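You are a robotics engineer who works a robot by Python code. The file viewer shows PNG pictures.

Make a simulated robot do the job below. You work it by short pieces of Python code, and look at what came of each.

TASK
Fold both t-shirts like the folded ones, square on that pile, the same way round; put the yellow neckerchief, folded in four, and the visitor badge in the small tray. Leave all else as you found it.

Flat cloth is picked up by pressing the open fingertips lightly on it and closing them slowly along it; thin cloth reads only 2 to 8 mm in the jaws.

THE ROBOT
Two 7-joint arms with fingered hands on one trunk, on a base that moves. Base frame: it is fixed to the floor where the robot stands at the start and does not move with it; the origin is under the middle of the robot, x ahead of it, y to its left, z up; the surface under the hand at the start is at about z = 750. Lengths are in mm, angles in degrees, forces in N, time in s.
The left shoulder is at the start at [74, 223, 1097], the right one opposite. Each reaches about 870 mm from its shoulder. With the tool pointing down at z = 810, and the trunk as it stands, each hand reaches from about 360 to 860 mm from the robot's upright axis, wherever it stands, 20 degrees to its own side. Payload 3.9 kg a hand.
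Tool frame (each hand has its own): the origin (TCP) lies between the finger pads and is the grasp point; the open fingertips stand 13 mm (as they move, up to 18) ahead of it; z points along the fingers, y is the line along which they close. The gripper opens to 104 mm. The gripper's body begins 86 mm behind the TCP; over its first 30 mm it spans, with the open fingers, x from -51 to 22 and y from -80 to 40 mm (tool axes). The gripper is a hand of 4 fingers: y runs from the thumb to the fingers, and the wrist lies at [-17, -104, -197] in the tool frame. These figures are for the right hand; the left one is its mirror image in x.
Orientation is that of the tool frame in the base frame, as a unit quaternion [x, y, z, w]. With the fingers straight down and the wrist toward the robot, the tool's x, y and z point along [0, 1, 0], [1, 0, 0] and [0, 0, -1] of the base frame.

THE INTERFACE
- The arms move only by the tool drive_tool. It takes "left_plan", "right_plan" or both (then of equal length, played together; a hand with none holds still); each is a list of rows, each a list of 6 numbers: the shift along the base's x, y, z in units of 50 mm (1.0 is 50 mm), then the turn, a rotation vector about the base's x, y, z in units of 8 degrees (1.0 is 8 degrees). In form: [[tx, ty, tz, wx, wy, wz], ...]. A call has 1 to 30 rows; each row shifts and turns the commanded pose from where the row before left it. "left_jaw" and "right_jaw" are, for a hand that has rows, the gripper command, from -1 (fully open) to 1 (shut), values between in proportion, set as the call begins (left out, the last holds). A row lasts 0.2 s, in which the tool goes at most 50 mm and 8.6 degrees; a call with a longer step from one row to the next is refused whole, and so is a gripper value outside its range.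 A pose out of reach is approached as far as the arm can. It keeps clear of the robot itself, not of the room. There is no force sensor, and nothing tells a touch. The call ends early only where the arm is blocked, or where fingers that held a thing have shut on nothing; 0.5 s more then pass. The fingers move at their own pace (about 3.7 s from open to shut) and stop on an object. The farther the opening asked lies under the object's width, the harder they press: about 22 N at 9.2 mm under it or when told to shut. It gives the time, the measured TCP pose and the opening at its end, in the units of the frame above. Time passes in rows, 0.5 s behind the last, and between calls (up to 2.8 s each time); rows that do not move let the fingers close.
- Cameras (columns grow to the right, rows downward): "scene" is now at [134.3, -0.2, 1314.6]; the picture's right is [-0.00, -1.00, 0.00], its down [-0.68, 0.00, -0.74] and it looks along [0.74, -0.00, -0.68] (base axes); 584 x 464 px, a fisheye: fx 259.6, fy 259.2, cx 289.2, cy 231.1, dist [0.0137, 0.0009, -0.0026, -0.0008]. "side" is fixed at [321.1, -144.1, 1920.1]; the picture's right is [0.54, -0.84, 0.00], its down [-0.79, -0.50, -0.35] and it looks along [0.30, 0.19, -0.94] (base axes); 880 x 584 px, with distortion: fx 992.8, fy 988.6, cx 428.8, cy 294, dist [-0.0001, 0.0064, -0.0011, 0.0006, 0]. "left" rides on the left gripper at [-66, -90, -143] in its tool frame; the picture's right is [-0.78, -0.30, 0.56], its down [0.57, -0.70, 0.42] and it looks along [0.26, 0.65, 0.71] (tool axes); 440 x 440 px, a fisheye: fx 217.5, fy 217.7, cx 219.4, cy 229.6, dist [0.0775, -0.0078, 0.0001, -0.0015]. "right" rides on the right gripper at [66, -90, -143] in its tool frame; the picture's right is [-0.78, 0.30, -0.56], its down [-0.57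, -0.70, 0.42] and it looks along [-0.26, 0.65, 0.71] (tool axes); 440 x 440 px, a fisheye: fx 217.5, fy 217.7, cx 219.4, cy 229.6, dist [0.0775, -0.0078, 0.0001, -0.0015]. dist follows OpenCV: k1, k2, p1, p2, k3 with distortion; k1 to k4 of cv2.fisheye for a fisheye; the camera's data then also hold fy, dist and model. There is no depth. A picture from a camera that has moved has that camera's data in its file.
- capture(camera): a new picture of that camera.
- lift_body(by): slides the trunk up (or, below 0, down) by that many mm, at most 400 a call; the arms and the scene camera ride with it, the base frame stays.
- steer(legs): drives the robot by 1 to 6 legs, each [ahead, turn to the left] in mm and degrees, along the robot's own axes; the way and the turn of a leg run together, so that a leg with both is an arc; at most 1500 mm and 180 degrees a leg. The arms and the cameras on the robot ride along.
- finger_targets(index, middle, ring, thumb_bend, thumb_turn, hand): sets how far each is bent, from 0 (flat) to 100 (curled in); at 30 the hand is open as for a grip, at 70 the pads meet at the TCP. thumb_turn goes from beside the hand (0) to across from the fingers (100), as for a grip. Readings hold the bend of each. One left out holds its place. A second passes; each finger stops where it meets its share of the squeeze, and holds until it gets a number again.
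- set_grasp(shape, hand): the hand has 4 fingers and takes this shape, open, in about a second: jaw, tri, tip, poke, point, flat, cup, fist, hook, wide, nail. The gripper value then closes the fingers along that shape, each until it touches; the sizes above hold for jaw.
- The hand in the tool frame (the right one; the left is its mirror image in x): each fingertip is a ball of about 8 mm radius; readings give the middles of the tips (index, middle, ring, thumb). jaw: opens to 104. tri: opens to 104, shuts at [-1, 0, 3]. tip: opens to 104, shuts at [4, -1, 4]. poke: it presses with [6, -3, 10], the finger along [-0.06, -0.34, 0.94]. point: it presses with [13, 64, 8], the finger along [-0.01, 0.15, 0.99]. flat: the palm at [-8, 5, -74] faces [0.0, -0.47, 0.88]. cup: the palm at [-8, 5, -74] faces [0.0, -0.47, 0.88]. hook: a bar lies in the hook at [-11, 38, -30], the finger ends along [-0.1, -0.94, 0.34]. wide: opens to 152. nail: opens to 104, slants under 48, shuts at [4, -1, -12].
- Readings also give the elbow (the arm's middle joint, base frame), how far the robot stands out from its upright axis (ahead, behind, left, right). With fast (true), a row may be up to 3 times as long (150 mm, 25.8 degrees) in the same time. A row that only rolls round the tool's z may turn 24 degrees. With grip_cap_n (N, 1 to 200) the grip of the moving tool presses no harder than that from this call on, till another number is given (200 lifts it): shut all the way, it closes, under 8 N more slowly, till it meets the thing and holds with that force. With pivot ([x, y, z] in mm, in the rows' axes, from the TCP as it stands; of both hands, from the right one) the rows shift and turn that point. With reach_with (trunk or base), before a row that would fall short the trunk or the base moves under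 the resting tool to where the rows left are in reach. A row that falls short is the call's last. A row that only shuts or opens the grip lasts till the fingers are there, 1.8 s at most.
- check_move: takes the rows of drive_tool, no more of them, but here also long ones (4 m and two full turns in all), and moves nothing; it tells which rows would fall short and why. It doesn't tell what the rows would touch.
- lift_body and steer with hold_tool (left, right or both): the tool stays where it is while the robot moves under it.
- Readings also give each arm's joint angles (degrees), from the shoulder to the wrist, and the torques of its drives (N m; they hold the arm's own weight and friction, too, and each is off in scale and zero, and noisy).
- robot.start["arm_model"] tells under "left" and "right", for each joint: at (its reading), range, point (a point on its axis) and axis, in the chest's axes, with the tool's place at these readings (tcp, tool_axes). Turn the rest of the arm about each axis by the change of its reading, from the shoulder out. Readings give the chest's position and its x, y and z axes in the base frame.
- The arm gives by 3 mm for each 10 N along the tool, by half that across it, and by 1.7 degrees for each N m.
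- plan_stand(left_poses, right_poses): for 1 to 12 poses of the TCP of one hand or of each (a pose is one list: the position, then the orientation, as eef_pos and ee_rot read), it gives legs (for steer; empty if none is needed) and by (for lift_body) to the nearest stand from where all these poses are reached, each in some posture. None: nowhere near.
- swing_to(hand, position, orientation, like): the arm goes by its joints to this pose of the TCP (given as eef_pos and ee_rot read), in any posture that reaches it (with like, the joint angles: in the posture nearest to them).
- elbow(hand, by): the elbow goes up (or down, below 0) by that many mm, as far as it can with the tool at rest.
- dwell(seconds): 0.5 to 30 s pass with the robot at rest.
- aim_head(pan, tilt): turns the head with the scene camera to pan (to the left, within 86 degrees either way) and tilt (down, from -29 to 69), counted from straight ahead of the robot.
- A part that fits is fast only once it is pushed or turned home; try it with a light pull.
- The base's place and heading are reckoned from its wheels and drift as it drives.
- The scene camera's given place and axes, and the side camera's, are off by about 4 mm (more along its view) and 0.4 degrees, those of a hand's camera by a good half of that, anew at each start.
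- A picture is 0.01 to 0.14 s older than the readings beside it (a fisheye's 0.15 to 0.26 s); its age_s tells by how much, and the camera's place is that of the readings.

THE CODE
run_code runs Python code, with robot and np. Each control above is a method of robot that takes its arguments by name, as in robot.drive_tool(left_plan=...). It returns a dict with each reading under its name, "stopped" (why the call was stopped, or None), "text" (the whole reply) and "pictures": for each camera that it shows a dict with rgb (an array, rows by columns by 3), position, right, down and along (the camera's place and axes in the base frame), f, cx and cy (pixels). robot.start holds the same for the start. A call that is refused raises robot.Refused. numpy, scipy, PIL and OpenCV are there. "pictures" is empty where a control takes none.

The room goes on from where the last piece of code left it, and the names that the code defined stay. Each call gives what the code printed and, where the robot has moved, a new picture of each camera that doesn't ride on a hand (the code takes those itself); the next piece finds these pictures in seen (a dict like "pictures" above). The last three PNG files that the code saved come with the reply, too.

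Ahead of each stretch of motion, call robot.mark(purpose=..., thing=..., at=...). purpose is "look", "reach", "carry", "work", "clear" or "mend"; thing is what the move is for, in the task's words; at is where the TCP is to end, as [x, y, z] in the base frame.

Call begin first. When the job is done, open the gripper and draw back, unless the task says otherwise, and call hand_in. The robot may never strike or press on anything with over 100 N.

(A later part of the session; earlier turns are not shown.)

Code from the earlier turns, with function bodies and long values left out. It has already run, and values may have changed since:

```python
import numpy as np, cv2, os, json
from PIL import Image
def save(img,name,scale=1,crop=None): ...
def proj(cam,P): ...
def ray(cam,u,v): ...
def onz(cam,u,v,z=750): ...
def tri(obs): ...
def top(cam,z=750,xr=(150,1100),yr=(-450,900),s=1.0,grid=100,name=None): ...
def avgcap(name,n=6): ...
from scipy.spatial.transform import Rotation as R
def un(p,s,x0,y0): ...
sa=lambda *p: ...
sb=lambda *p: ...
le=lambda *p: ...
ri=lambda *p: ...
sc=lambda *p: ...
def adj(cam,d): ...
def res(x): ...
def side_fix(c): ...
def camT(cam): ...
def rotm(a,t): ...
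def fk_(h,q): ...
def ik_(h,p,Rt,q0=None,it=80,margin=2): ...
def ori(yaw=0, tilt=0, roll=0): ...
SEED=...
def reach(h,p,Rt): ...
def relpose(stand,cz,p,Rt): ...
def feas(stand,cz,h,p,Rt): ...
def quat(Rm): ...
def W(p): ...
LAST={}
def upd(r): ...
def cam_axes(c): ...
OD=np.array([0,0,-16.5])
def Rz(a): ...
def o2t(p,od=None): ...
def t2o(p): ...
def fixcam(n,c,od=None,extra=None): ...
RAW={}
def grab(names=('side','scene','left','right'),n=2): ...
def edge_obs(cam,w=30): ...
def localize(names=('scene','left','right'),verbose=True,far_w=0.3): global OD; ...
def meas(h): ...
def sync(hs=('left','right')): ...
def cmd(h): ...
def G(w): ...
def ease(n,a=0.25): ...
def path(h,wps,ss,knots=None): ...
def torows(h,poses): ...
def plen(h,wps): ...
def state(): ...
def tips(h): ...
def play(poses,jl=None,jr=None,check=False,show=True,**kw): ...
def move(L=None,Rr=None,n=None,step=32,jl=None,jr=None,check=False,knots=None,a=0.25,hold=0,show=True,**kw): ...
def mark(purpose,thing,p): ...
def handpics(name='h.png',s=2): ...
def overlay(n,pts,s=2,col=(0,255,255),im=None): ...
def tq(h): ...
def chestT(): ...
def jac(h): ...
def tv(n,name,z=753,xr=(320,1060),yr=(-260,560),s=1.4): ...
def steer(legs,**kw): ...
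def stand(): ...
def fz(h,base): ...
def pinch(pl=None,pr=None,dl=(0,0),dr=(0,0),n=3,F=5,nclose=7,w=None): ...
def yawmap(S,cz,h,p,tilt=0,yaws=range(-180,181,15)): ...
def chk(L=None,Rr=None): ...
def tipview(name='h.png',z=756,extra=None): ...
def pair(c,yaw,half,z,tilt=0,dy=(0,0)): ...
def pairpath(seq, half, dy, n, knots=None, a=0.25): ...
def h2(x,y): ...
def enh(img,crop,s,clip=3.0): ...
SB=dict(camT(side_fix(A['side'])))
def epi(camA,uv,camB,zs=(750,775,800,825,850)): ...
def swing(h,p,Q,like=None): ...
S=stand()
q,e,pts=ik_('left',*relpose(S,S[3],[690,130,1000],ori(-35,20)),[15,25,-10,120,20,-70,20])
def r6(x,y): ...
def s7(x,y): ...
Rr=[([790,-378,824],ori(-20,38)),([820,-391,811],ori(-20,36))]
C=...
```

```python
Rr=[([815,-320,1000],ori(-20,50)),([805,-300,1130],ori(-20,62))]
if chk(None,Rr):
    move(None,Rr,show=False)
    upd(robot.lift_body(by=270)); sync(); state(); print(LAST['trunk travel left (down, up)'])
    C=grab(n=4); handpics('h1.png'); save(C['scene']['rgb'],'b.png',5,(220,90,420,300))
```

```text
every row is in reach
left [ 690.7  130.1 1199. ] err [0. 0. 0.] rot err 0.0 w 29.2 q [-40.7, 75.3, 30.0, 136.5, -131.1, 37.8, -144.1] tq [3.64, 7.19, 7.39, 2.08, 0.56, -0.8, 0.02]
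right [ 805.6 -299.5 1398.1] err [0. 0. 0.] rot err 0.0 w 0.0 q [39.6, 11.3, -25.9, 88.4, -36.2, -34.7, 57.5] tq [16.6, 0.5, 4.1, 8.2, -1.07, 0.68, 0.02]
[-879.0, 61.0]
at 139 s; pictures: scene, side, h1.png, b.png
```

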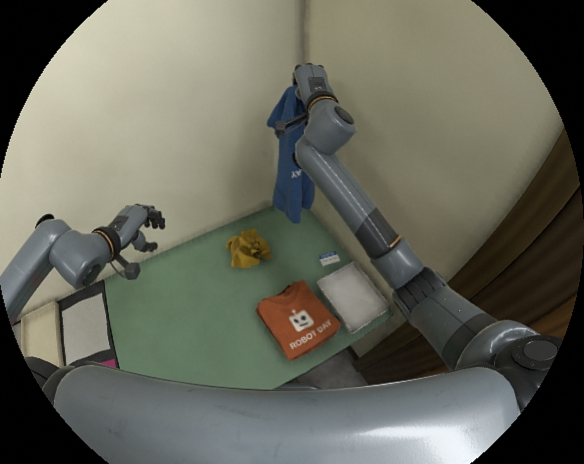

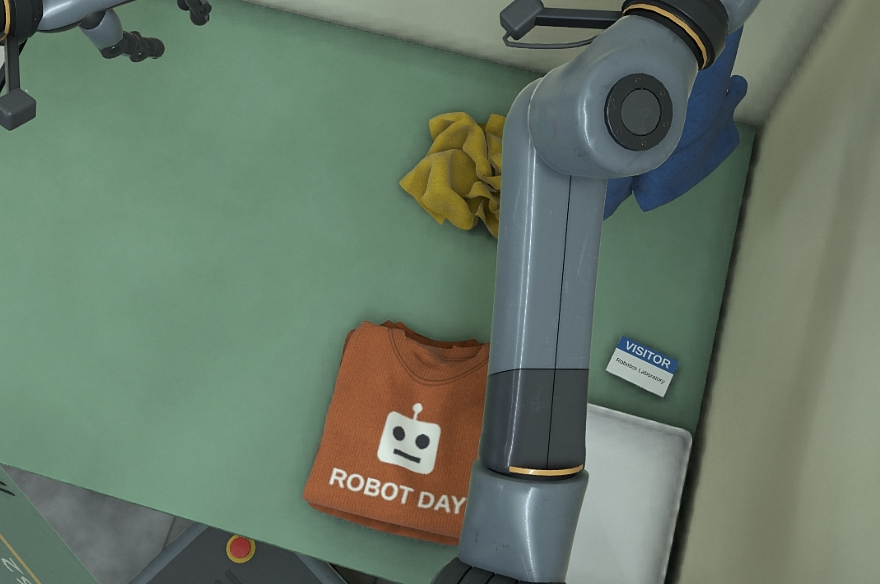

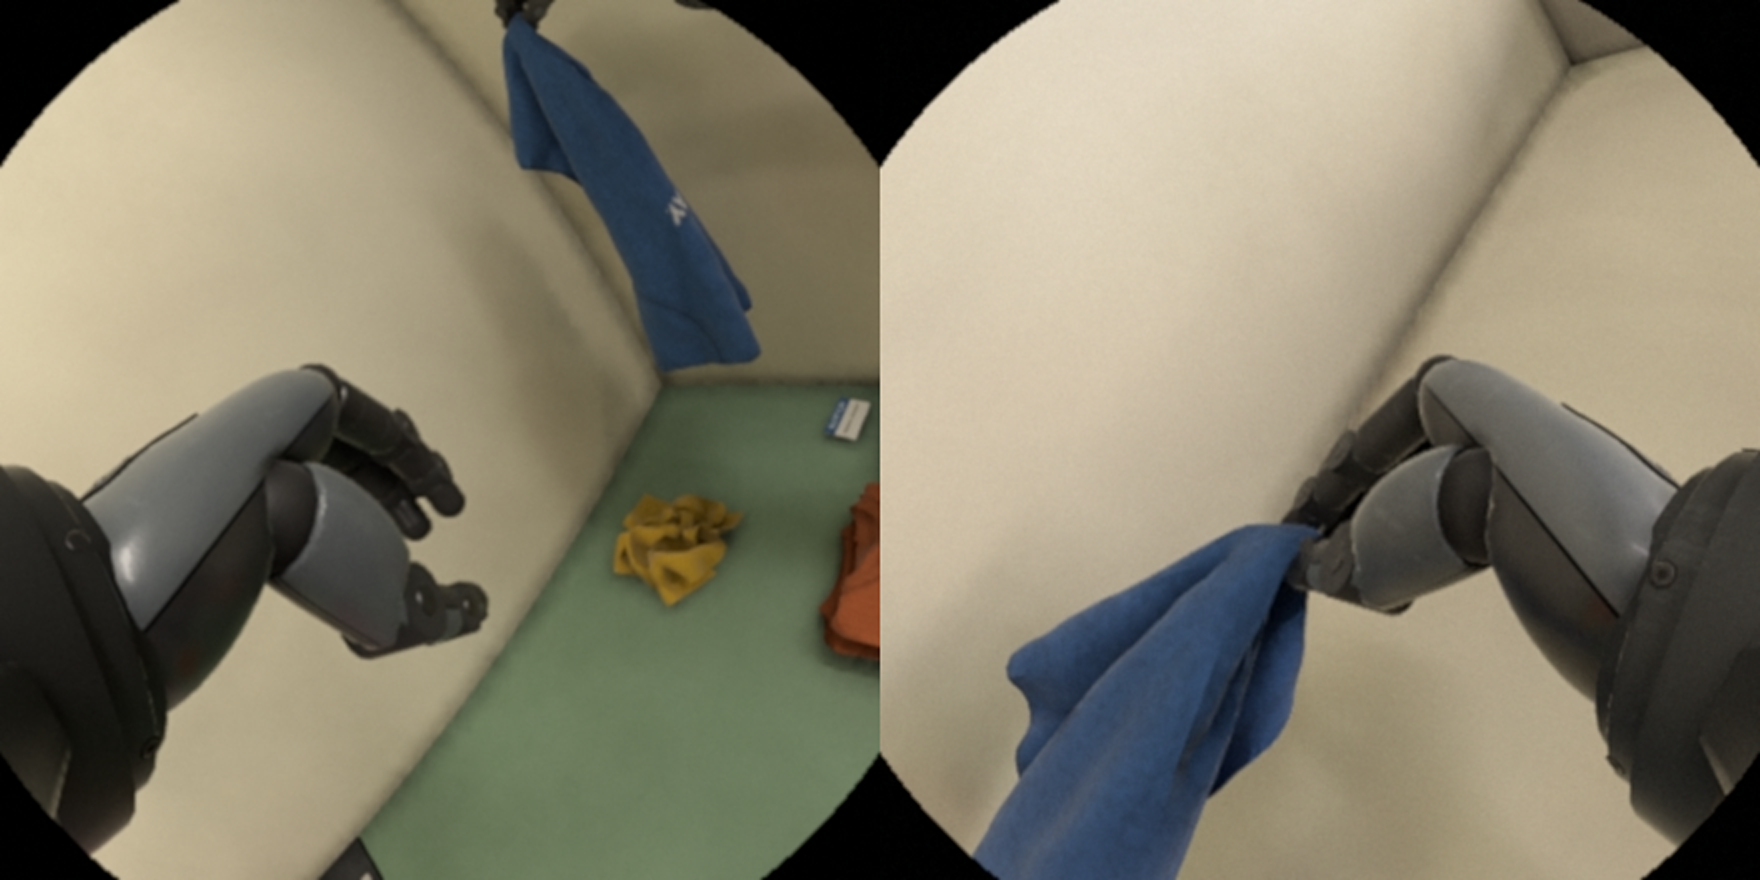

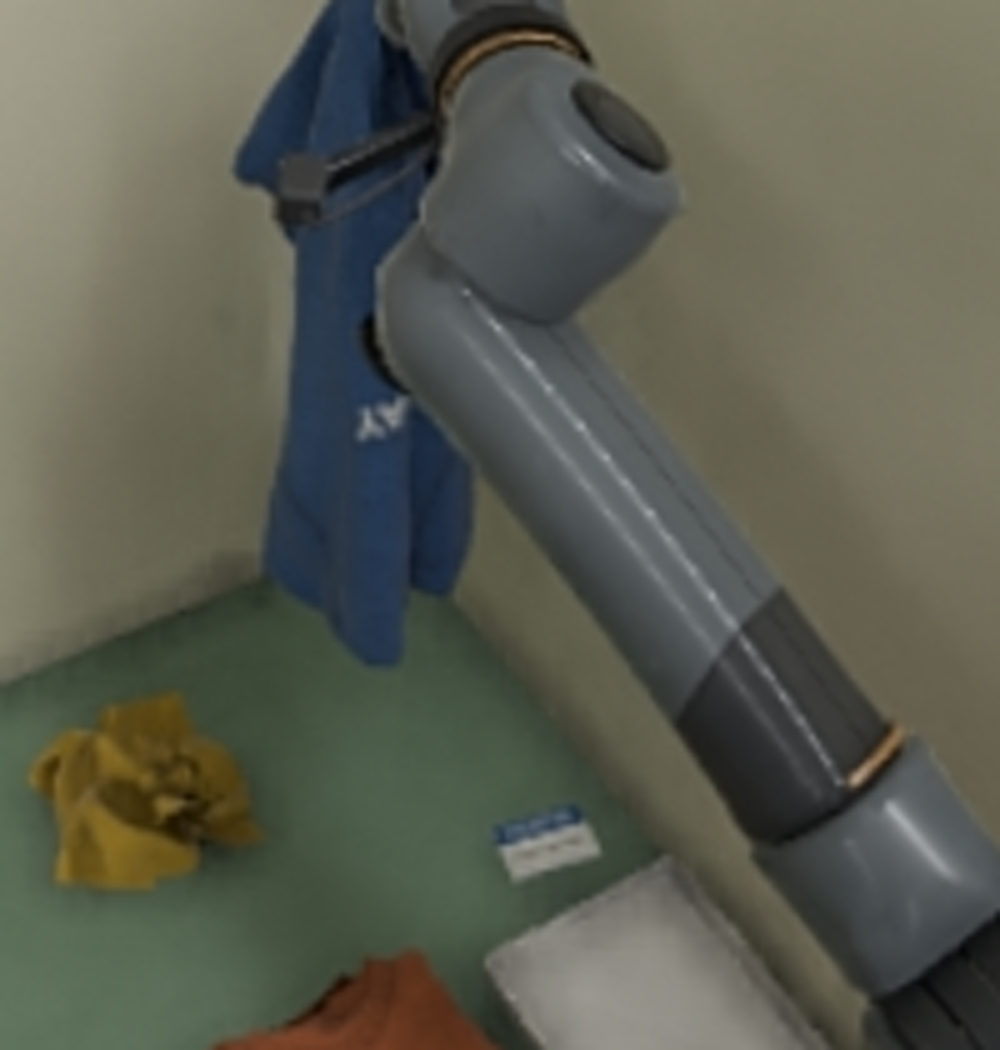

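```python
b=tri([(C['scene'],296,222),(C['left'],379,178)]); print(b)
print(tri([(C['scene'],267.5,124),(C['left'],260,82),(C['right'],64,334)]))
if b[0][2]>835:
    steer([[-170,0],[0,29.3]])
    C=grab(n=4); localize(); C={n:fixcam(n,RAW[n]) for n in RAW}; print(stand()); state()
    handpics('h1.png'); save(C['scene']['rgb'],'b.png',5,(220,50,420,260))
```

```text
(array([ 722.11, -250.11,  986.83]), array([3., 3.]))
(array([ 861.92, -235.55, 1276.92]), array([1.5, 3. , 4.3]))
OD [  5.32   3.59 -16.6 ]
scene {'near': (55, 0.1), 'far': (35, 0.8), 'left': (42, 0.2), 'right': (20, -0.4)}
left {'near': (1, -5.0), 'far': (3, 6.1), 'left': (6, -3.1)}
[  20.12  175.74    0.25 1425.9 ]
left [ 459.3  469.2 1200.2] err [0. 0. 0.] rot err 0.0 w 29.2 q [-40.8, 75.4, 30.2, 136.5, -131.0, 37.9, -144.2] tq [2.99, 6.89, 7.32, 1.58, 0.55, -0.94, 0.01]
right [ 771.6  152.1 1399.5] err [0. 0. 0.] rot err 0.0 w 0.0 q [39.7, 11.3, -25.8, 88.5, -36.0, -34.8, 57.4] tq [16.21, -0.02, 4.19, 8.53, -1.15, 0.78, 0.12]
at 144 s; pictures: scene, side, h1.png, b.png
```

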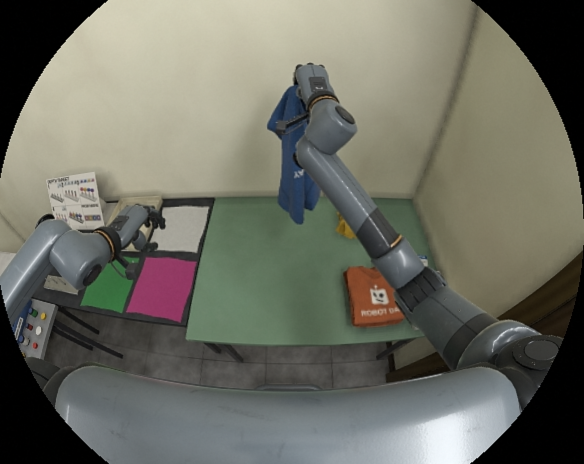

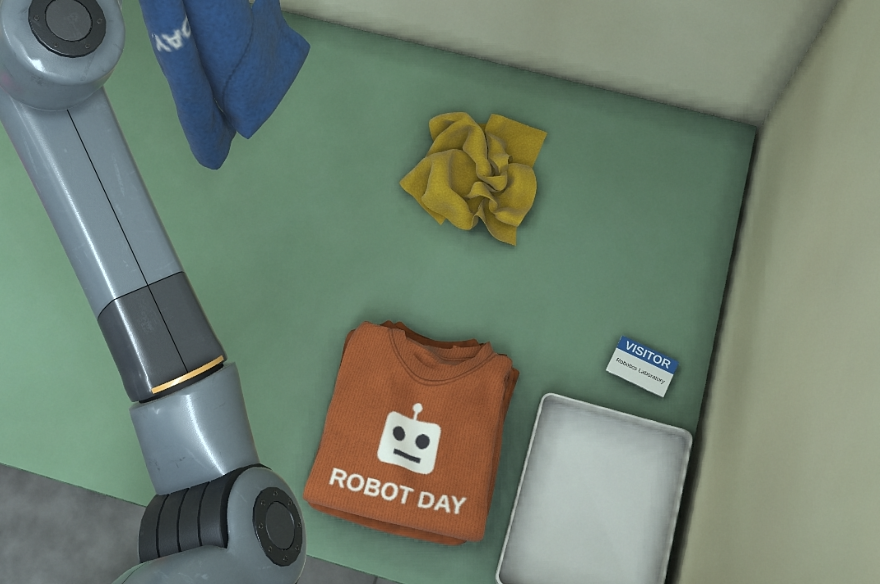

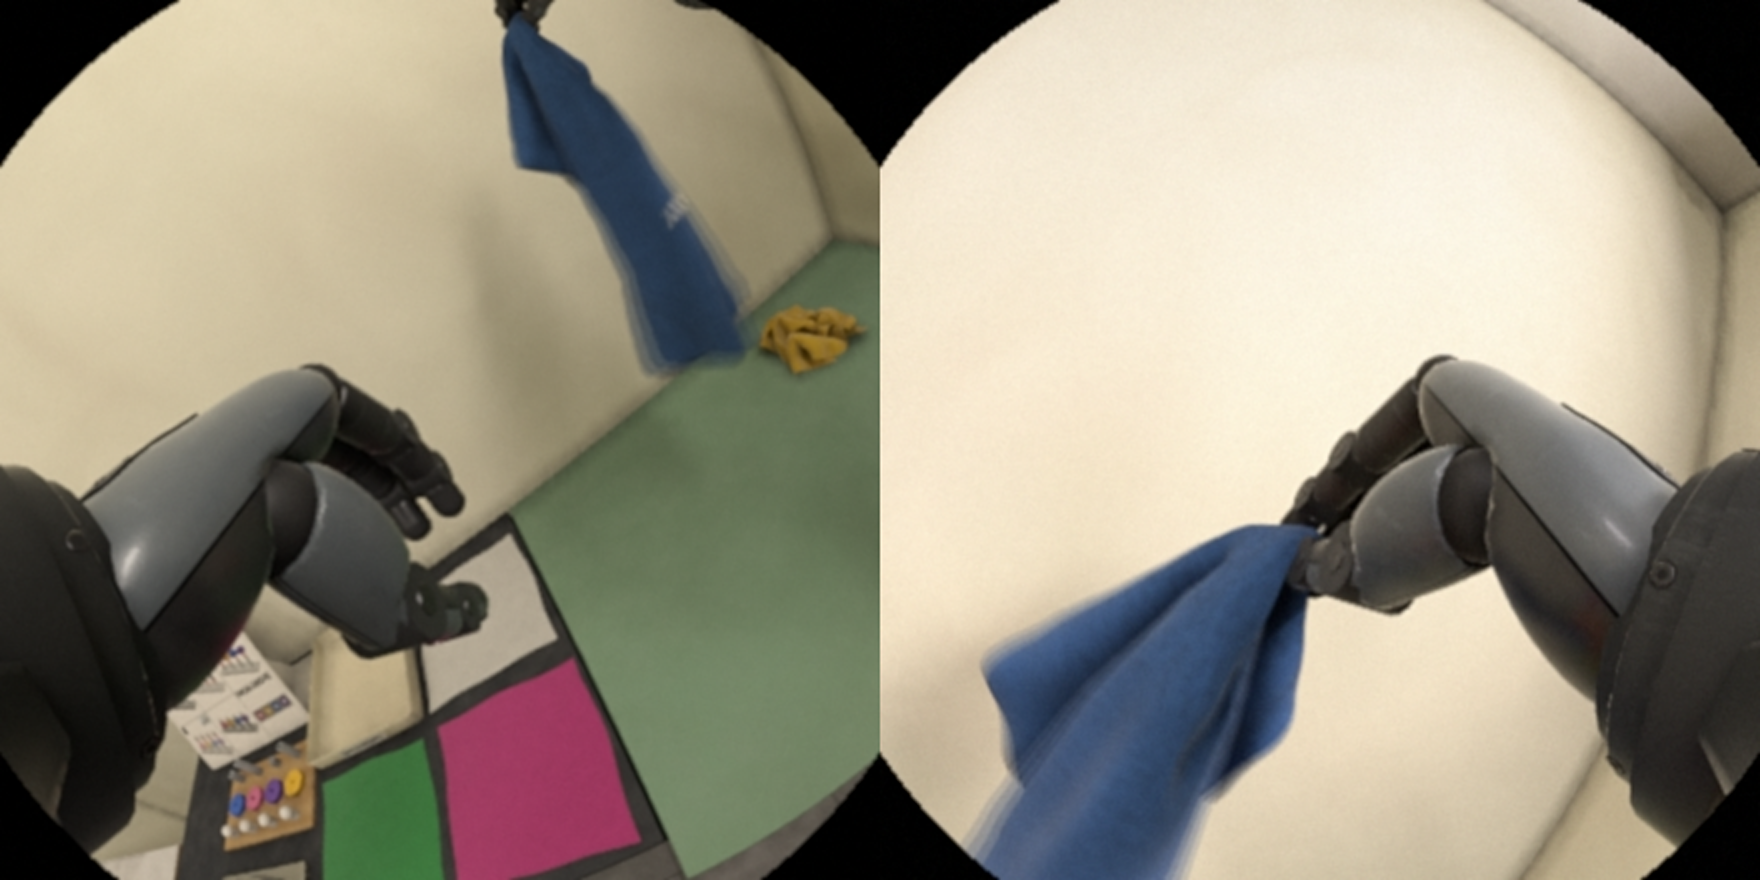

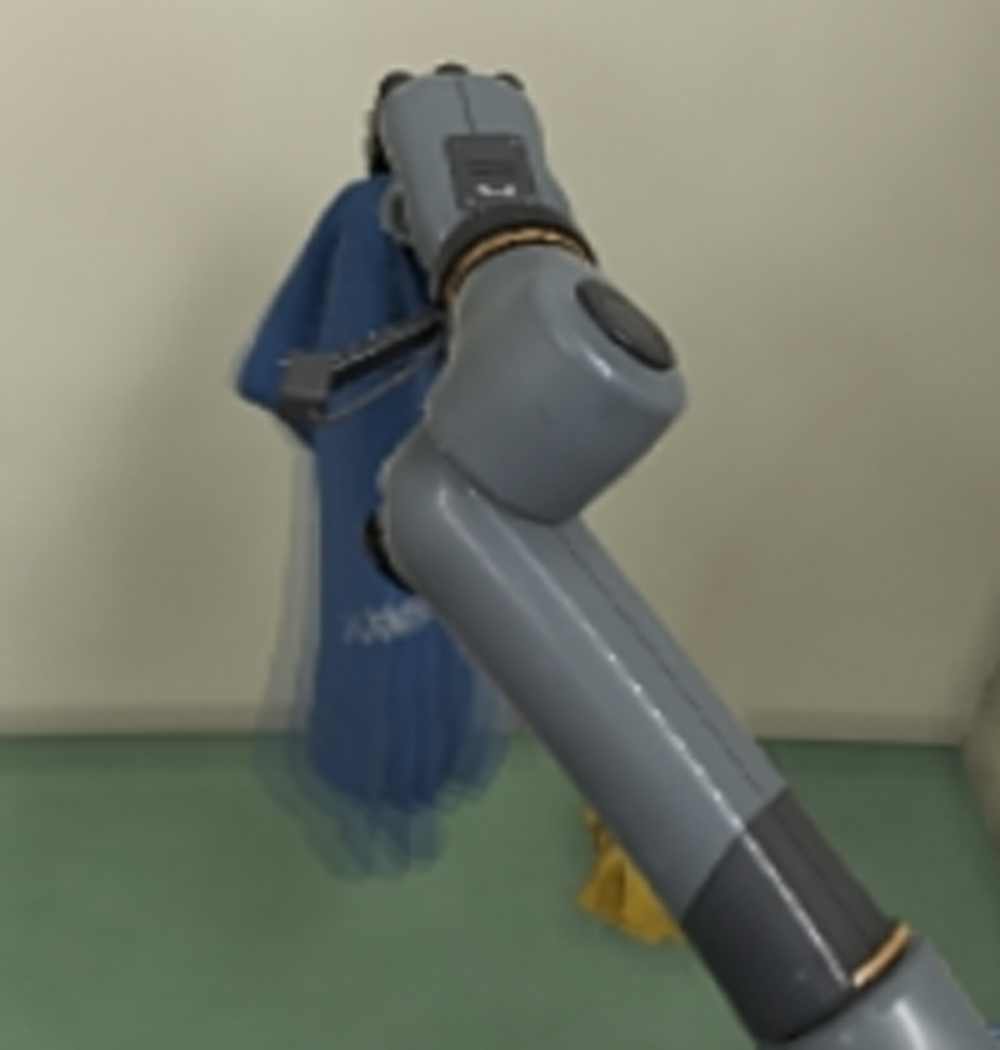

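```python
S=stand()
def ikT(h,p,Q,S=None,seeds=None,verbose=True):
    S=stand() if S is None else S; out=[]
    for s_ in (seeds or SEED[h]):
        q,e,pts=ik_(h,*relpose(S,S[3],p,Q),s_,80)
        if e<1.5:
            out.append(q)
            if verbose: print('  ',np.round(q),'elbow',np.round(Rz(S[2])@pts[3]+[S[0],S[1],S[3]]))
    return out
for Q in(ori(0,0,-75),ori(20,0,-70),ori(30,10,-60)):
    print('L'); ikT('left',[660,340,1160],Q)
chk(None,[([700,140,1340],ori(10,52)),([650,130,1280],ori(10,42))])
print(LAST['left_joint angles'])
```

```text
L
   [ 20.   6.  18.  89.  70. -72.  16.] elbow [ 219.  432. 1166.]
   [ 19.  10.  14.  89.  74. -68.  17.] elbow [ 214.  449. 1167.]
   [ 27.  -7.  34.  88.  57. -83.  10.] elbow [ 244.  371. 1178.]
   [ 19.  43. -16.  89. 110. -40.  16.] elbow [ 209.  584. 1234.]
L
   [  8.   1.   8. 106.  46. -54.  34.] elbow [ 161.  405. 1144.]
   [  7.   5.   5. 106.  48. -51.  37.] elbow [ 157.  424. 1144.]
   [ 16. -16.  23. 105.  38. -66.  21.] elbow [ 188.  325. 1161.]
   [  8.  41. -22. 106.  47. -22.  71.] elbow [ 158.  578. 1207.]
   [102. -14. 141.  95. -13. -85. -43.] elbow [ 366.  256. 1437.]
L
   [  3.   0.  -3. 110.  19. -41.  46.] elbow [ 132.  400. 1138.]
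   [  2.   3.  -4. 110.  18. -40.  48.] elbow [ 131.  409. 1139.]
   [  6. -16.   8. 111.  20. -49.  27.] elbow [ 147.  322. 1151.]
   [  3.  24. -17. 108.  10. -31.  78.] elbow [ 134.  506. 1159.]
every row is in reach
[-40.8, 75.4, 30.2, 136.5, -131.0, 37.9, -144.2]
at 147 s; pictures: scene, side
```

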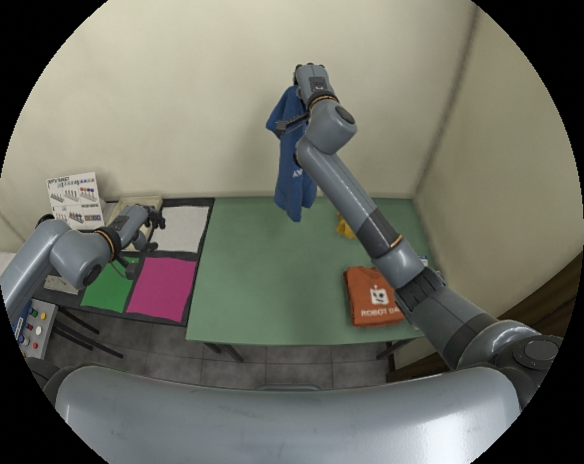

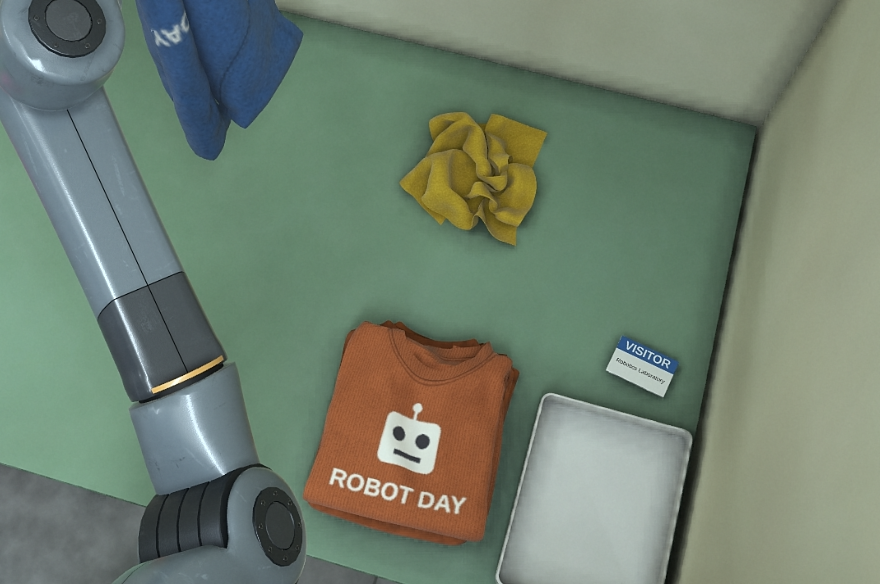

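```python
move(None,[([700,135,1330],ori(10,52)),([650,120,1240],ori(10,42))],n=12,a=0.4)
mark('reach','the blue t-shirt, left hem corner',[665,220,1120])
qs=ikT('left',[660,380,1130],ori(15,0,-70),seeds=[[7,15,0,106,55,-45,37]])
if qs:
    swing('left',[660,380,1130],ori(15,0,-70),qs[0]); state()
    C=grab(n=2); handpics('h1.png'); save(C['scene']['rgb'],'b.png',5,(220,90,420,300))
```

```text
left [ 458.9  469.3 1200.1] err [-0.4  0.1 -0.1] rot err 0.0 w 29.2 q [-40.8, 75.4, 30.3, 136.5, -130.9, 37.9, -144.3] tq [3.65, 6.4, 7.15, 1.91, 0.48, -0.89, 0.06]
right [ 649.8  120.3 1240.1] err [-0.2  0.3  0.1] rot err 0.1 w 0.0 q [16.2, 20.0, -34.3, 113.1, -23.8, -49.7, 47.8] tq [11.13, -0.65, 4.05, 8.64, -1.36, 0.77, 0.06]
   [  8.  20.   3.  98.  69. -46.  29.] elbow [ 160.  497. 1161.]
left [ 660.3  379.9 1130. ] err [0. 0. 0.] rot err 0.0 w 29.2 q [7.9, 19.7, 3.2, 97.3, 69.4, -46.4, 28.3] tq [12.32, 5.14, 3.45, 7.62, 0.14, 0.65, -0.07]
right [ 649.6  120.2 1239.9] err [-0.4  0.2 -0.1] rot err 0.2 w 0.0 q [16.1, 20.0, -34.4, 113.1, -24.0, -49.6, 47.8] tq [10.57, -0.74, 4.02, 8.68, -1.4, 0.88, 0.11]
at 157 s; pictures: scene, side, h1.png, b.png
```

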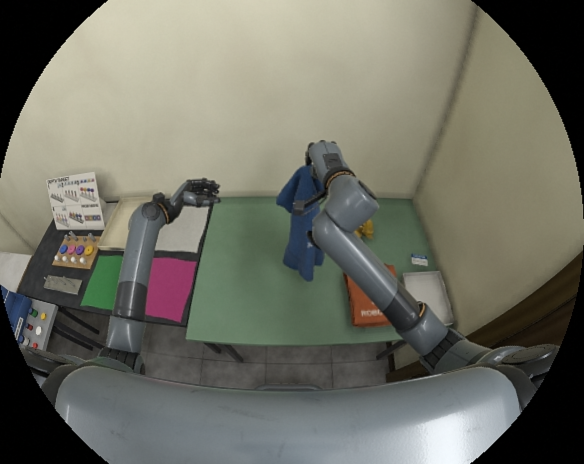

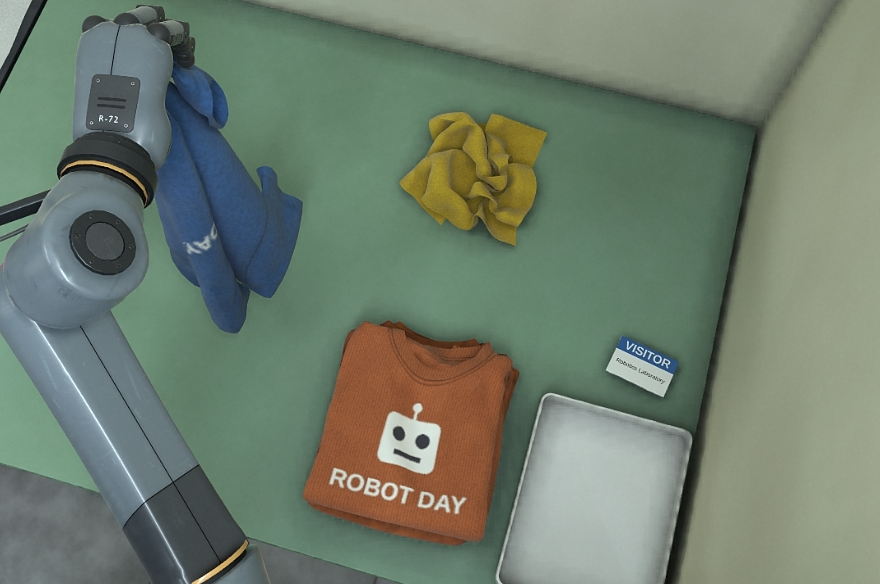

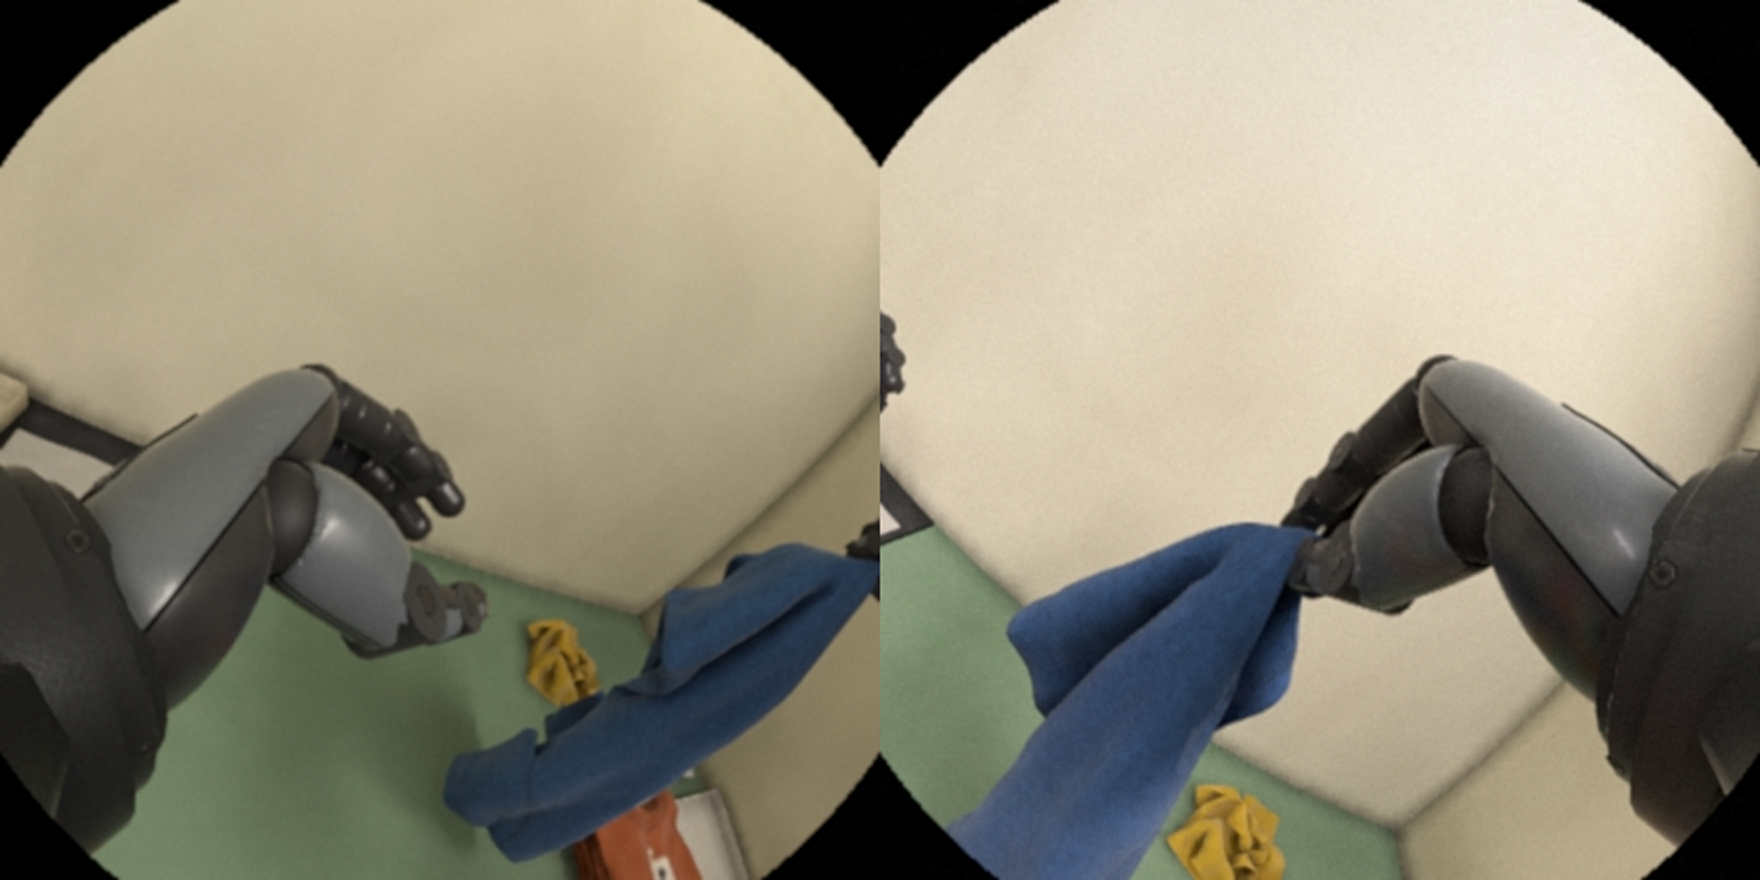

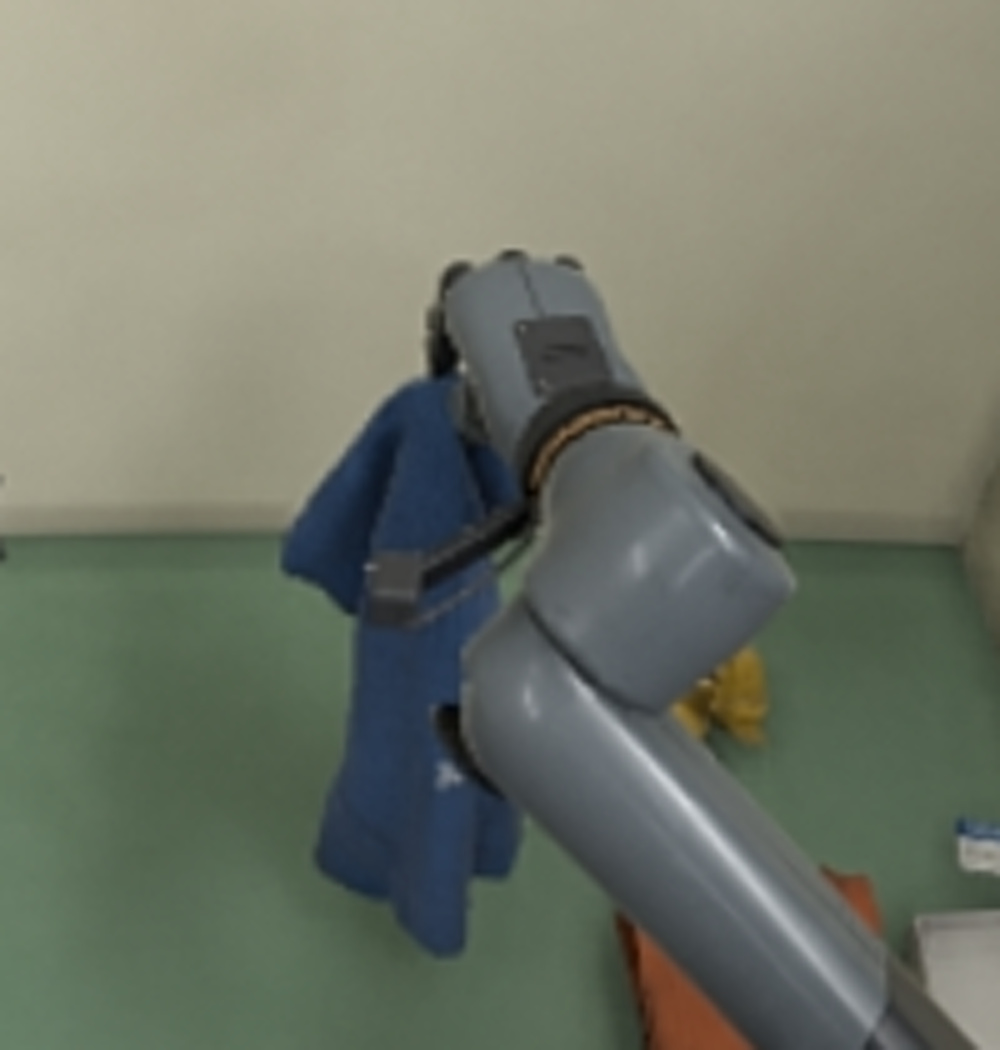

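```python
C=grab(n=6)
a=enh(C['left']['rgb'],(280,250,440,380),7,3); b=enh(C['right']['rgb'],(50,250,230,380),7,3)
Image.fromarray(a).save('a.png'); Image.fromarray(b).save('b.png')
Image.fromarray(enh(C['side']['rgb'],(140,40,320,350),4,3)).save('c.png')
print(tri([(C['scene'],276.3,201),(C['left'],333,300),(C['right'],64,315)]))
print(tri([(C['scene'],309,280),(C['left'],258,430),(C['side'],231,332)]))
```

```text
(array([ 658.49,  211.44, 1116.06]), array([ 8.7, 24.8, 16.5]))
(array([551.51, 103.14, 824.41]), array([4.6, 1.4, 3.7]))
at 157 s; pictures: a.png, b.png, c.png
```

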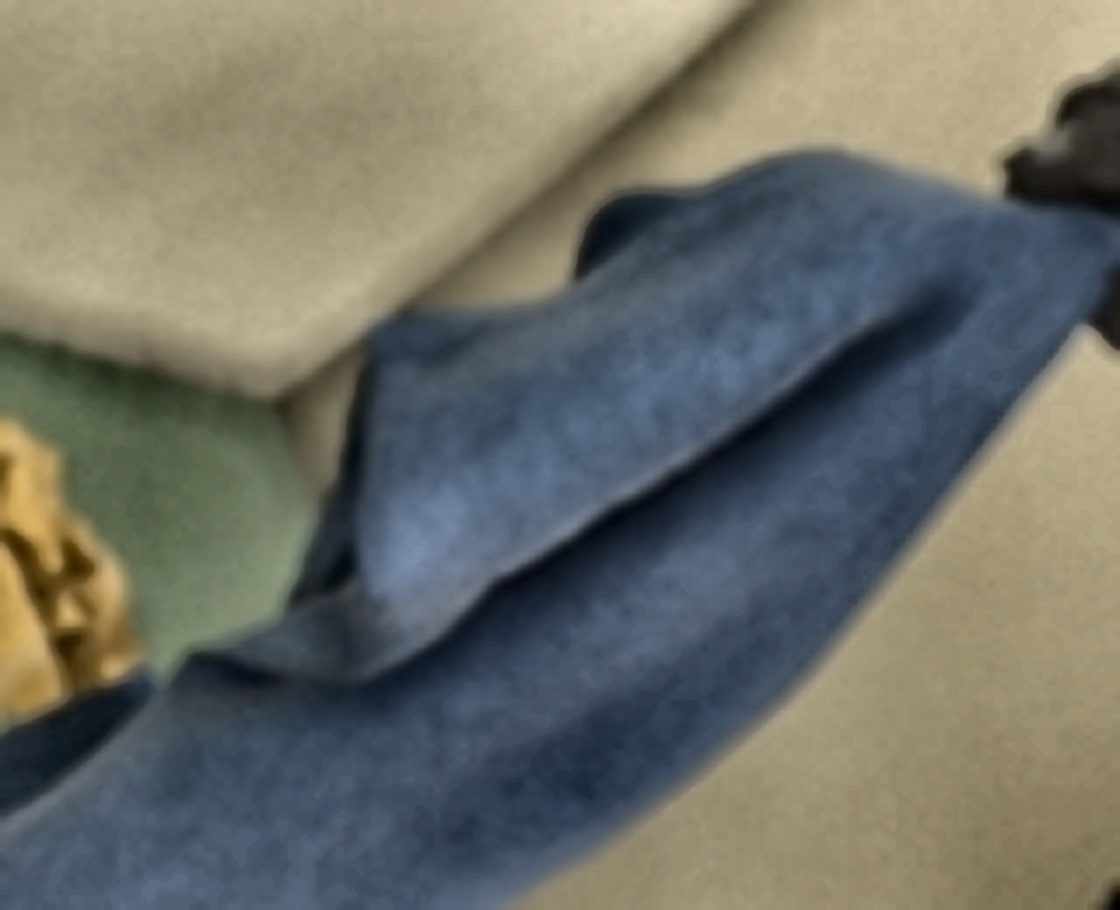

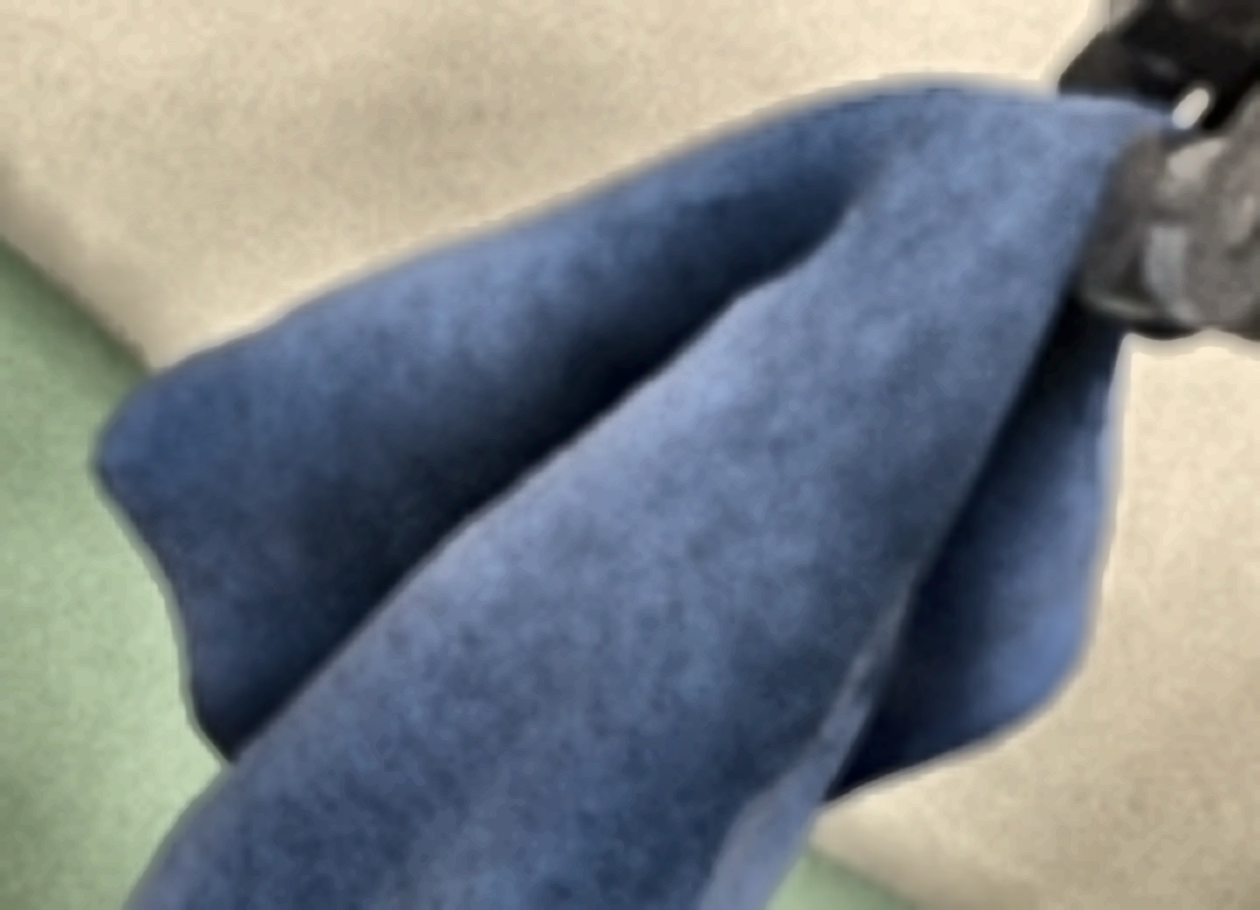

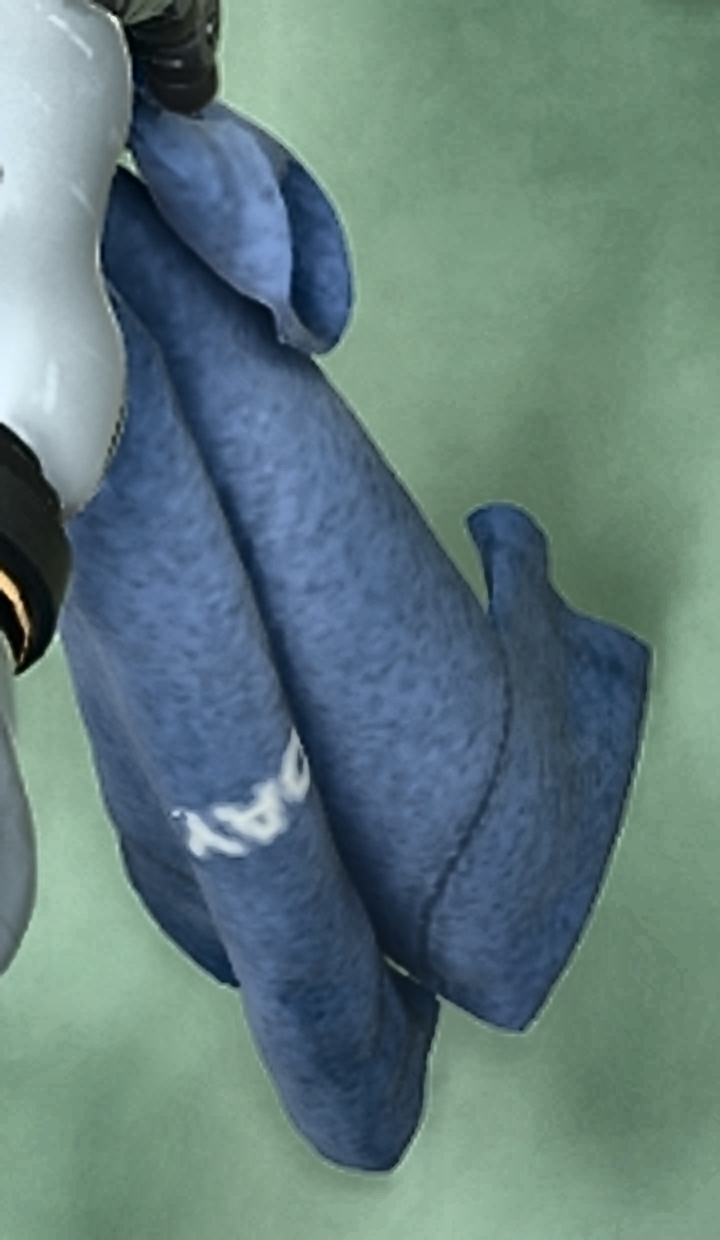

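```python
def l7(x,y): return un((x,y),7,280,250)
def r7(x,y): return un((x,y),7,50,250)
print('scene+right',tri([(C['scene'],276.3,202),(C['right'],*r7(95,455))]))
print('right bulge low',tri([(C['scene'],290,211.5),(C['right'],*r7(235,765))]))
for nm,uv in dict(corner=l7(380,328),bulge=l7(368,570),low=l7(190,660),hump=l7(600,210),top=l7(830,150)).items():
    print(nm); w=ray(C['left'],*uv)
    for v in(240,220,200,180,160,140,120,80):
        P=C['left']['position']+w*(v-C['left']['position'][1])/w[1]
        print('  ',np.round(P),'d %.0f'%np.linalg.norm(P-meas('right')[0]),'scene',np.round(proj(C['scene'],P)),'right7',np.round((proj(C['right'],P)-[50,250]+.5)*7),'side',np.round(proj(C['side'],P)))
```

```text
scene+right (array([ 658.84,  213.09, 1095.55]), array([2.7, 2.7]))
right bulge low (array([ 654.34,  171.34, 1061.23]), array([3.4, 3.4]))
corner
   [ 665.  240. 1148.] d 152 scene [266. 188.] right7 [119.  72.] side [62. 65.]
   [ 676.  220. 1140.] d 144 scene [274. 188.] right7 [234. 175.] side [89. 66.]
   [ 686.  200. 1132.] d 140 scene [281. 187.] right7 [344. 268.] side [116.  67.]
   [ 697.  180. 1123.] d 139 scene [288. 187.] right7 [447. 351.] side [143.  67.]
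   [ 707.  160. 1115.] d 143 scene [295. 186.] right7 [543. 425.] side [169.  68.]
   [ 718.  140. 1107.] d 150 scene [302. 186.] right7 [633. 490.] side [195.  69.]
   [ 728.  120. 1099.] d 161 scene [308. 186.] right7 [715. 548.] side [220.  70.]
   [ 749.   80. 1083.] d 190 scene [320. 185.] right7 [859. 645.] side [269.  71.]
bulge
   [ 631.  240. 1128.] d 165 scene [266. 202.] right7 [-83. 248.] side [ 54. 108.]
   [ 638.  220. 1119.] d 158 scene [273. 203.] right7 [ 35. 371.] side [ 81. 112.]
   [ 646.  200. 1109.] d 153 scene [281. 203.] right7 [150. 483.] side [107. 116.]
   [ 653.  180. 1099.] d 153 scene [288. 204.] right7 [260. 582.] side [133. 120.]
   [ 660.  160. 1089.] d 156 scene [295. 204.] right7 [365. 670.] side [158. 124.]
   [ 668.  140. 1080.] d 162 scene [302. 205.] right7 [463. 748.] side [183. 127.]
   [ 675.  120. 1070.] d 172 scene [308. 205.] right7 [554. 816.] side [207. 131.]
   [ 690.   80. 1051.] d 198 scene [321. 206.] right7 [716. 927.] side [254. 138.]
low
   [ 633.  240. 1091.] d 192 scene [267. 211.] right7 [-139.  421.] side [ 69. 127.]
   [ 640.  220. 1078.] d 191 scene [274. 212.] right7 [-32. 539.] side [ 96. 132.]
   [ 648.  200. 1065.] d 192 scene [281. 213.] right7 [ 73. 645.] side [122. 137.]
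   [ 656.  180. 1052.] d 197 scene [288. 214.] right7 [172. 738.] side [147. 142.]
   [ 663.  160. 1039.] d 205 scene [295. 215.] right7 [265. 820.] side [172. 147.]
   [ 671.  140. 1026.] d 216 scene [301. 216.] right7 [352. 892.] side [196. 152.]
   [ 678.  120. 1013.] d 229 scene [307. 217.] right7 [433. 954.] side [220. 156.]
   [694.  80. 987.] d 260 scene [319. 219.] right7 [ 577. 1058.] side [266. 165.]
hump
   [ 658.  240. 1189.] d 130 scene [265. 178.] right7 [ 210. -147.] side [41. 45.]
   [ 668.  220. 1185.] d 115 scene [273. 177.] right7 [339. -44.] side [69. 44.]
   [ 678.  200. 1181.] d 103 scene [281. 176.] right7 [463.  51.] side [96. 43.]
   [ 688.  180. 1176.] d 95 scene [288. 175.] right7 [581. 137.] side [123.  42.]
   [ 698.  160. 1172.] d 92 scene [295. 174.] right7 [691. 215.] side [149.  41.]
   [ 707.  140. 1167.] d 95 scene [302. 173.] right7 [792. 285.] side [176.  41.]
   [ 717.  120. 1163.] d 102 scene [309. 172.] right7 [886. 347.] side [202.  40.]
   [ 737.   80. 1154.] d 129 scene [322. 170.] right7 [1050.  451.] side [252.  38.]
top
   [ 642.  240. 1223.] d 121 scene [264. 172.] right7 [ 261. -352.] side [19. 37.]
   [ 651.  220. 1221.] d 102 scene [272. 170.] right7 [ 408. -247.] side [45. 35.]
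   [ 659.  200. 1220.] d 83 scene [280. 169.] right7 [ 552. -147.] side [72. 34.]
   [ 668.  180. 1218.] d 66 scene [288. 167.] right7 [690. -54.] side [99. 32.]
   [ 676.  160. 1217.] d 53 scene [296. 166.] right7 [819.  31.] side [125.  31.]
   [ 684.  140. 1215.] d 47 scene [303. 164.] right7 [940. 109.] side [152.  29.]
   [ 693.  120. 1214.] d 50 scene [311. 163.] right7 [1050.  178.] side [178.  28.]
   [ 710.   80. 1211.] d 78 scene [325. 160.] right7 [1243.  295.] side [230.  25.]
at 157 s; pictures: none, as the robot has not moved
```

```python
L=[([660,300,1108],ori(8,0,-76)),([656,225,1100],ori(3,0,-80))]
if chk(L+[([654,185,1098],ori(3,0,-80))]):
    move(L,jl=G(75),n=9)
    C=grab(n=3)
    Image.fromarray(enh(C['left']['rgb'],(150,180,400,400),6,3)).save('a.png')
    save(np.hstack([C['right']['rgb'][200:440,0:260],C['scene']['rgb'][90:330,160:420]]),'b.png',3.3)
```

```text
every row is in reach
left [ 655.5  224.9 1099.9] err [-0.5 -0.1 -0.1] rot err 0.3 w 75.2 q [14.0, 11.9, -7.6, 86.1, 82.3, -42.0, 15.2] tq [13.41, 1.49, 2.18, 8.07, 0.29, 0.48, -0.01]
right [ 649.5  119.9 1240.1] err [-0.5 -0.1  0.1] rot err 0.2 w 0.0 q [16.2, 20.0, -34.4, 113.2, -23.9, -49.7, 47.8] tq [10.63, -0.41, 3.84, 8.51, -1.41, 0.93, 0.07]
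at 159 s; pictures: scene, side, a.png, b.png
```

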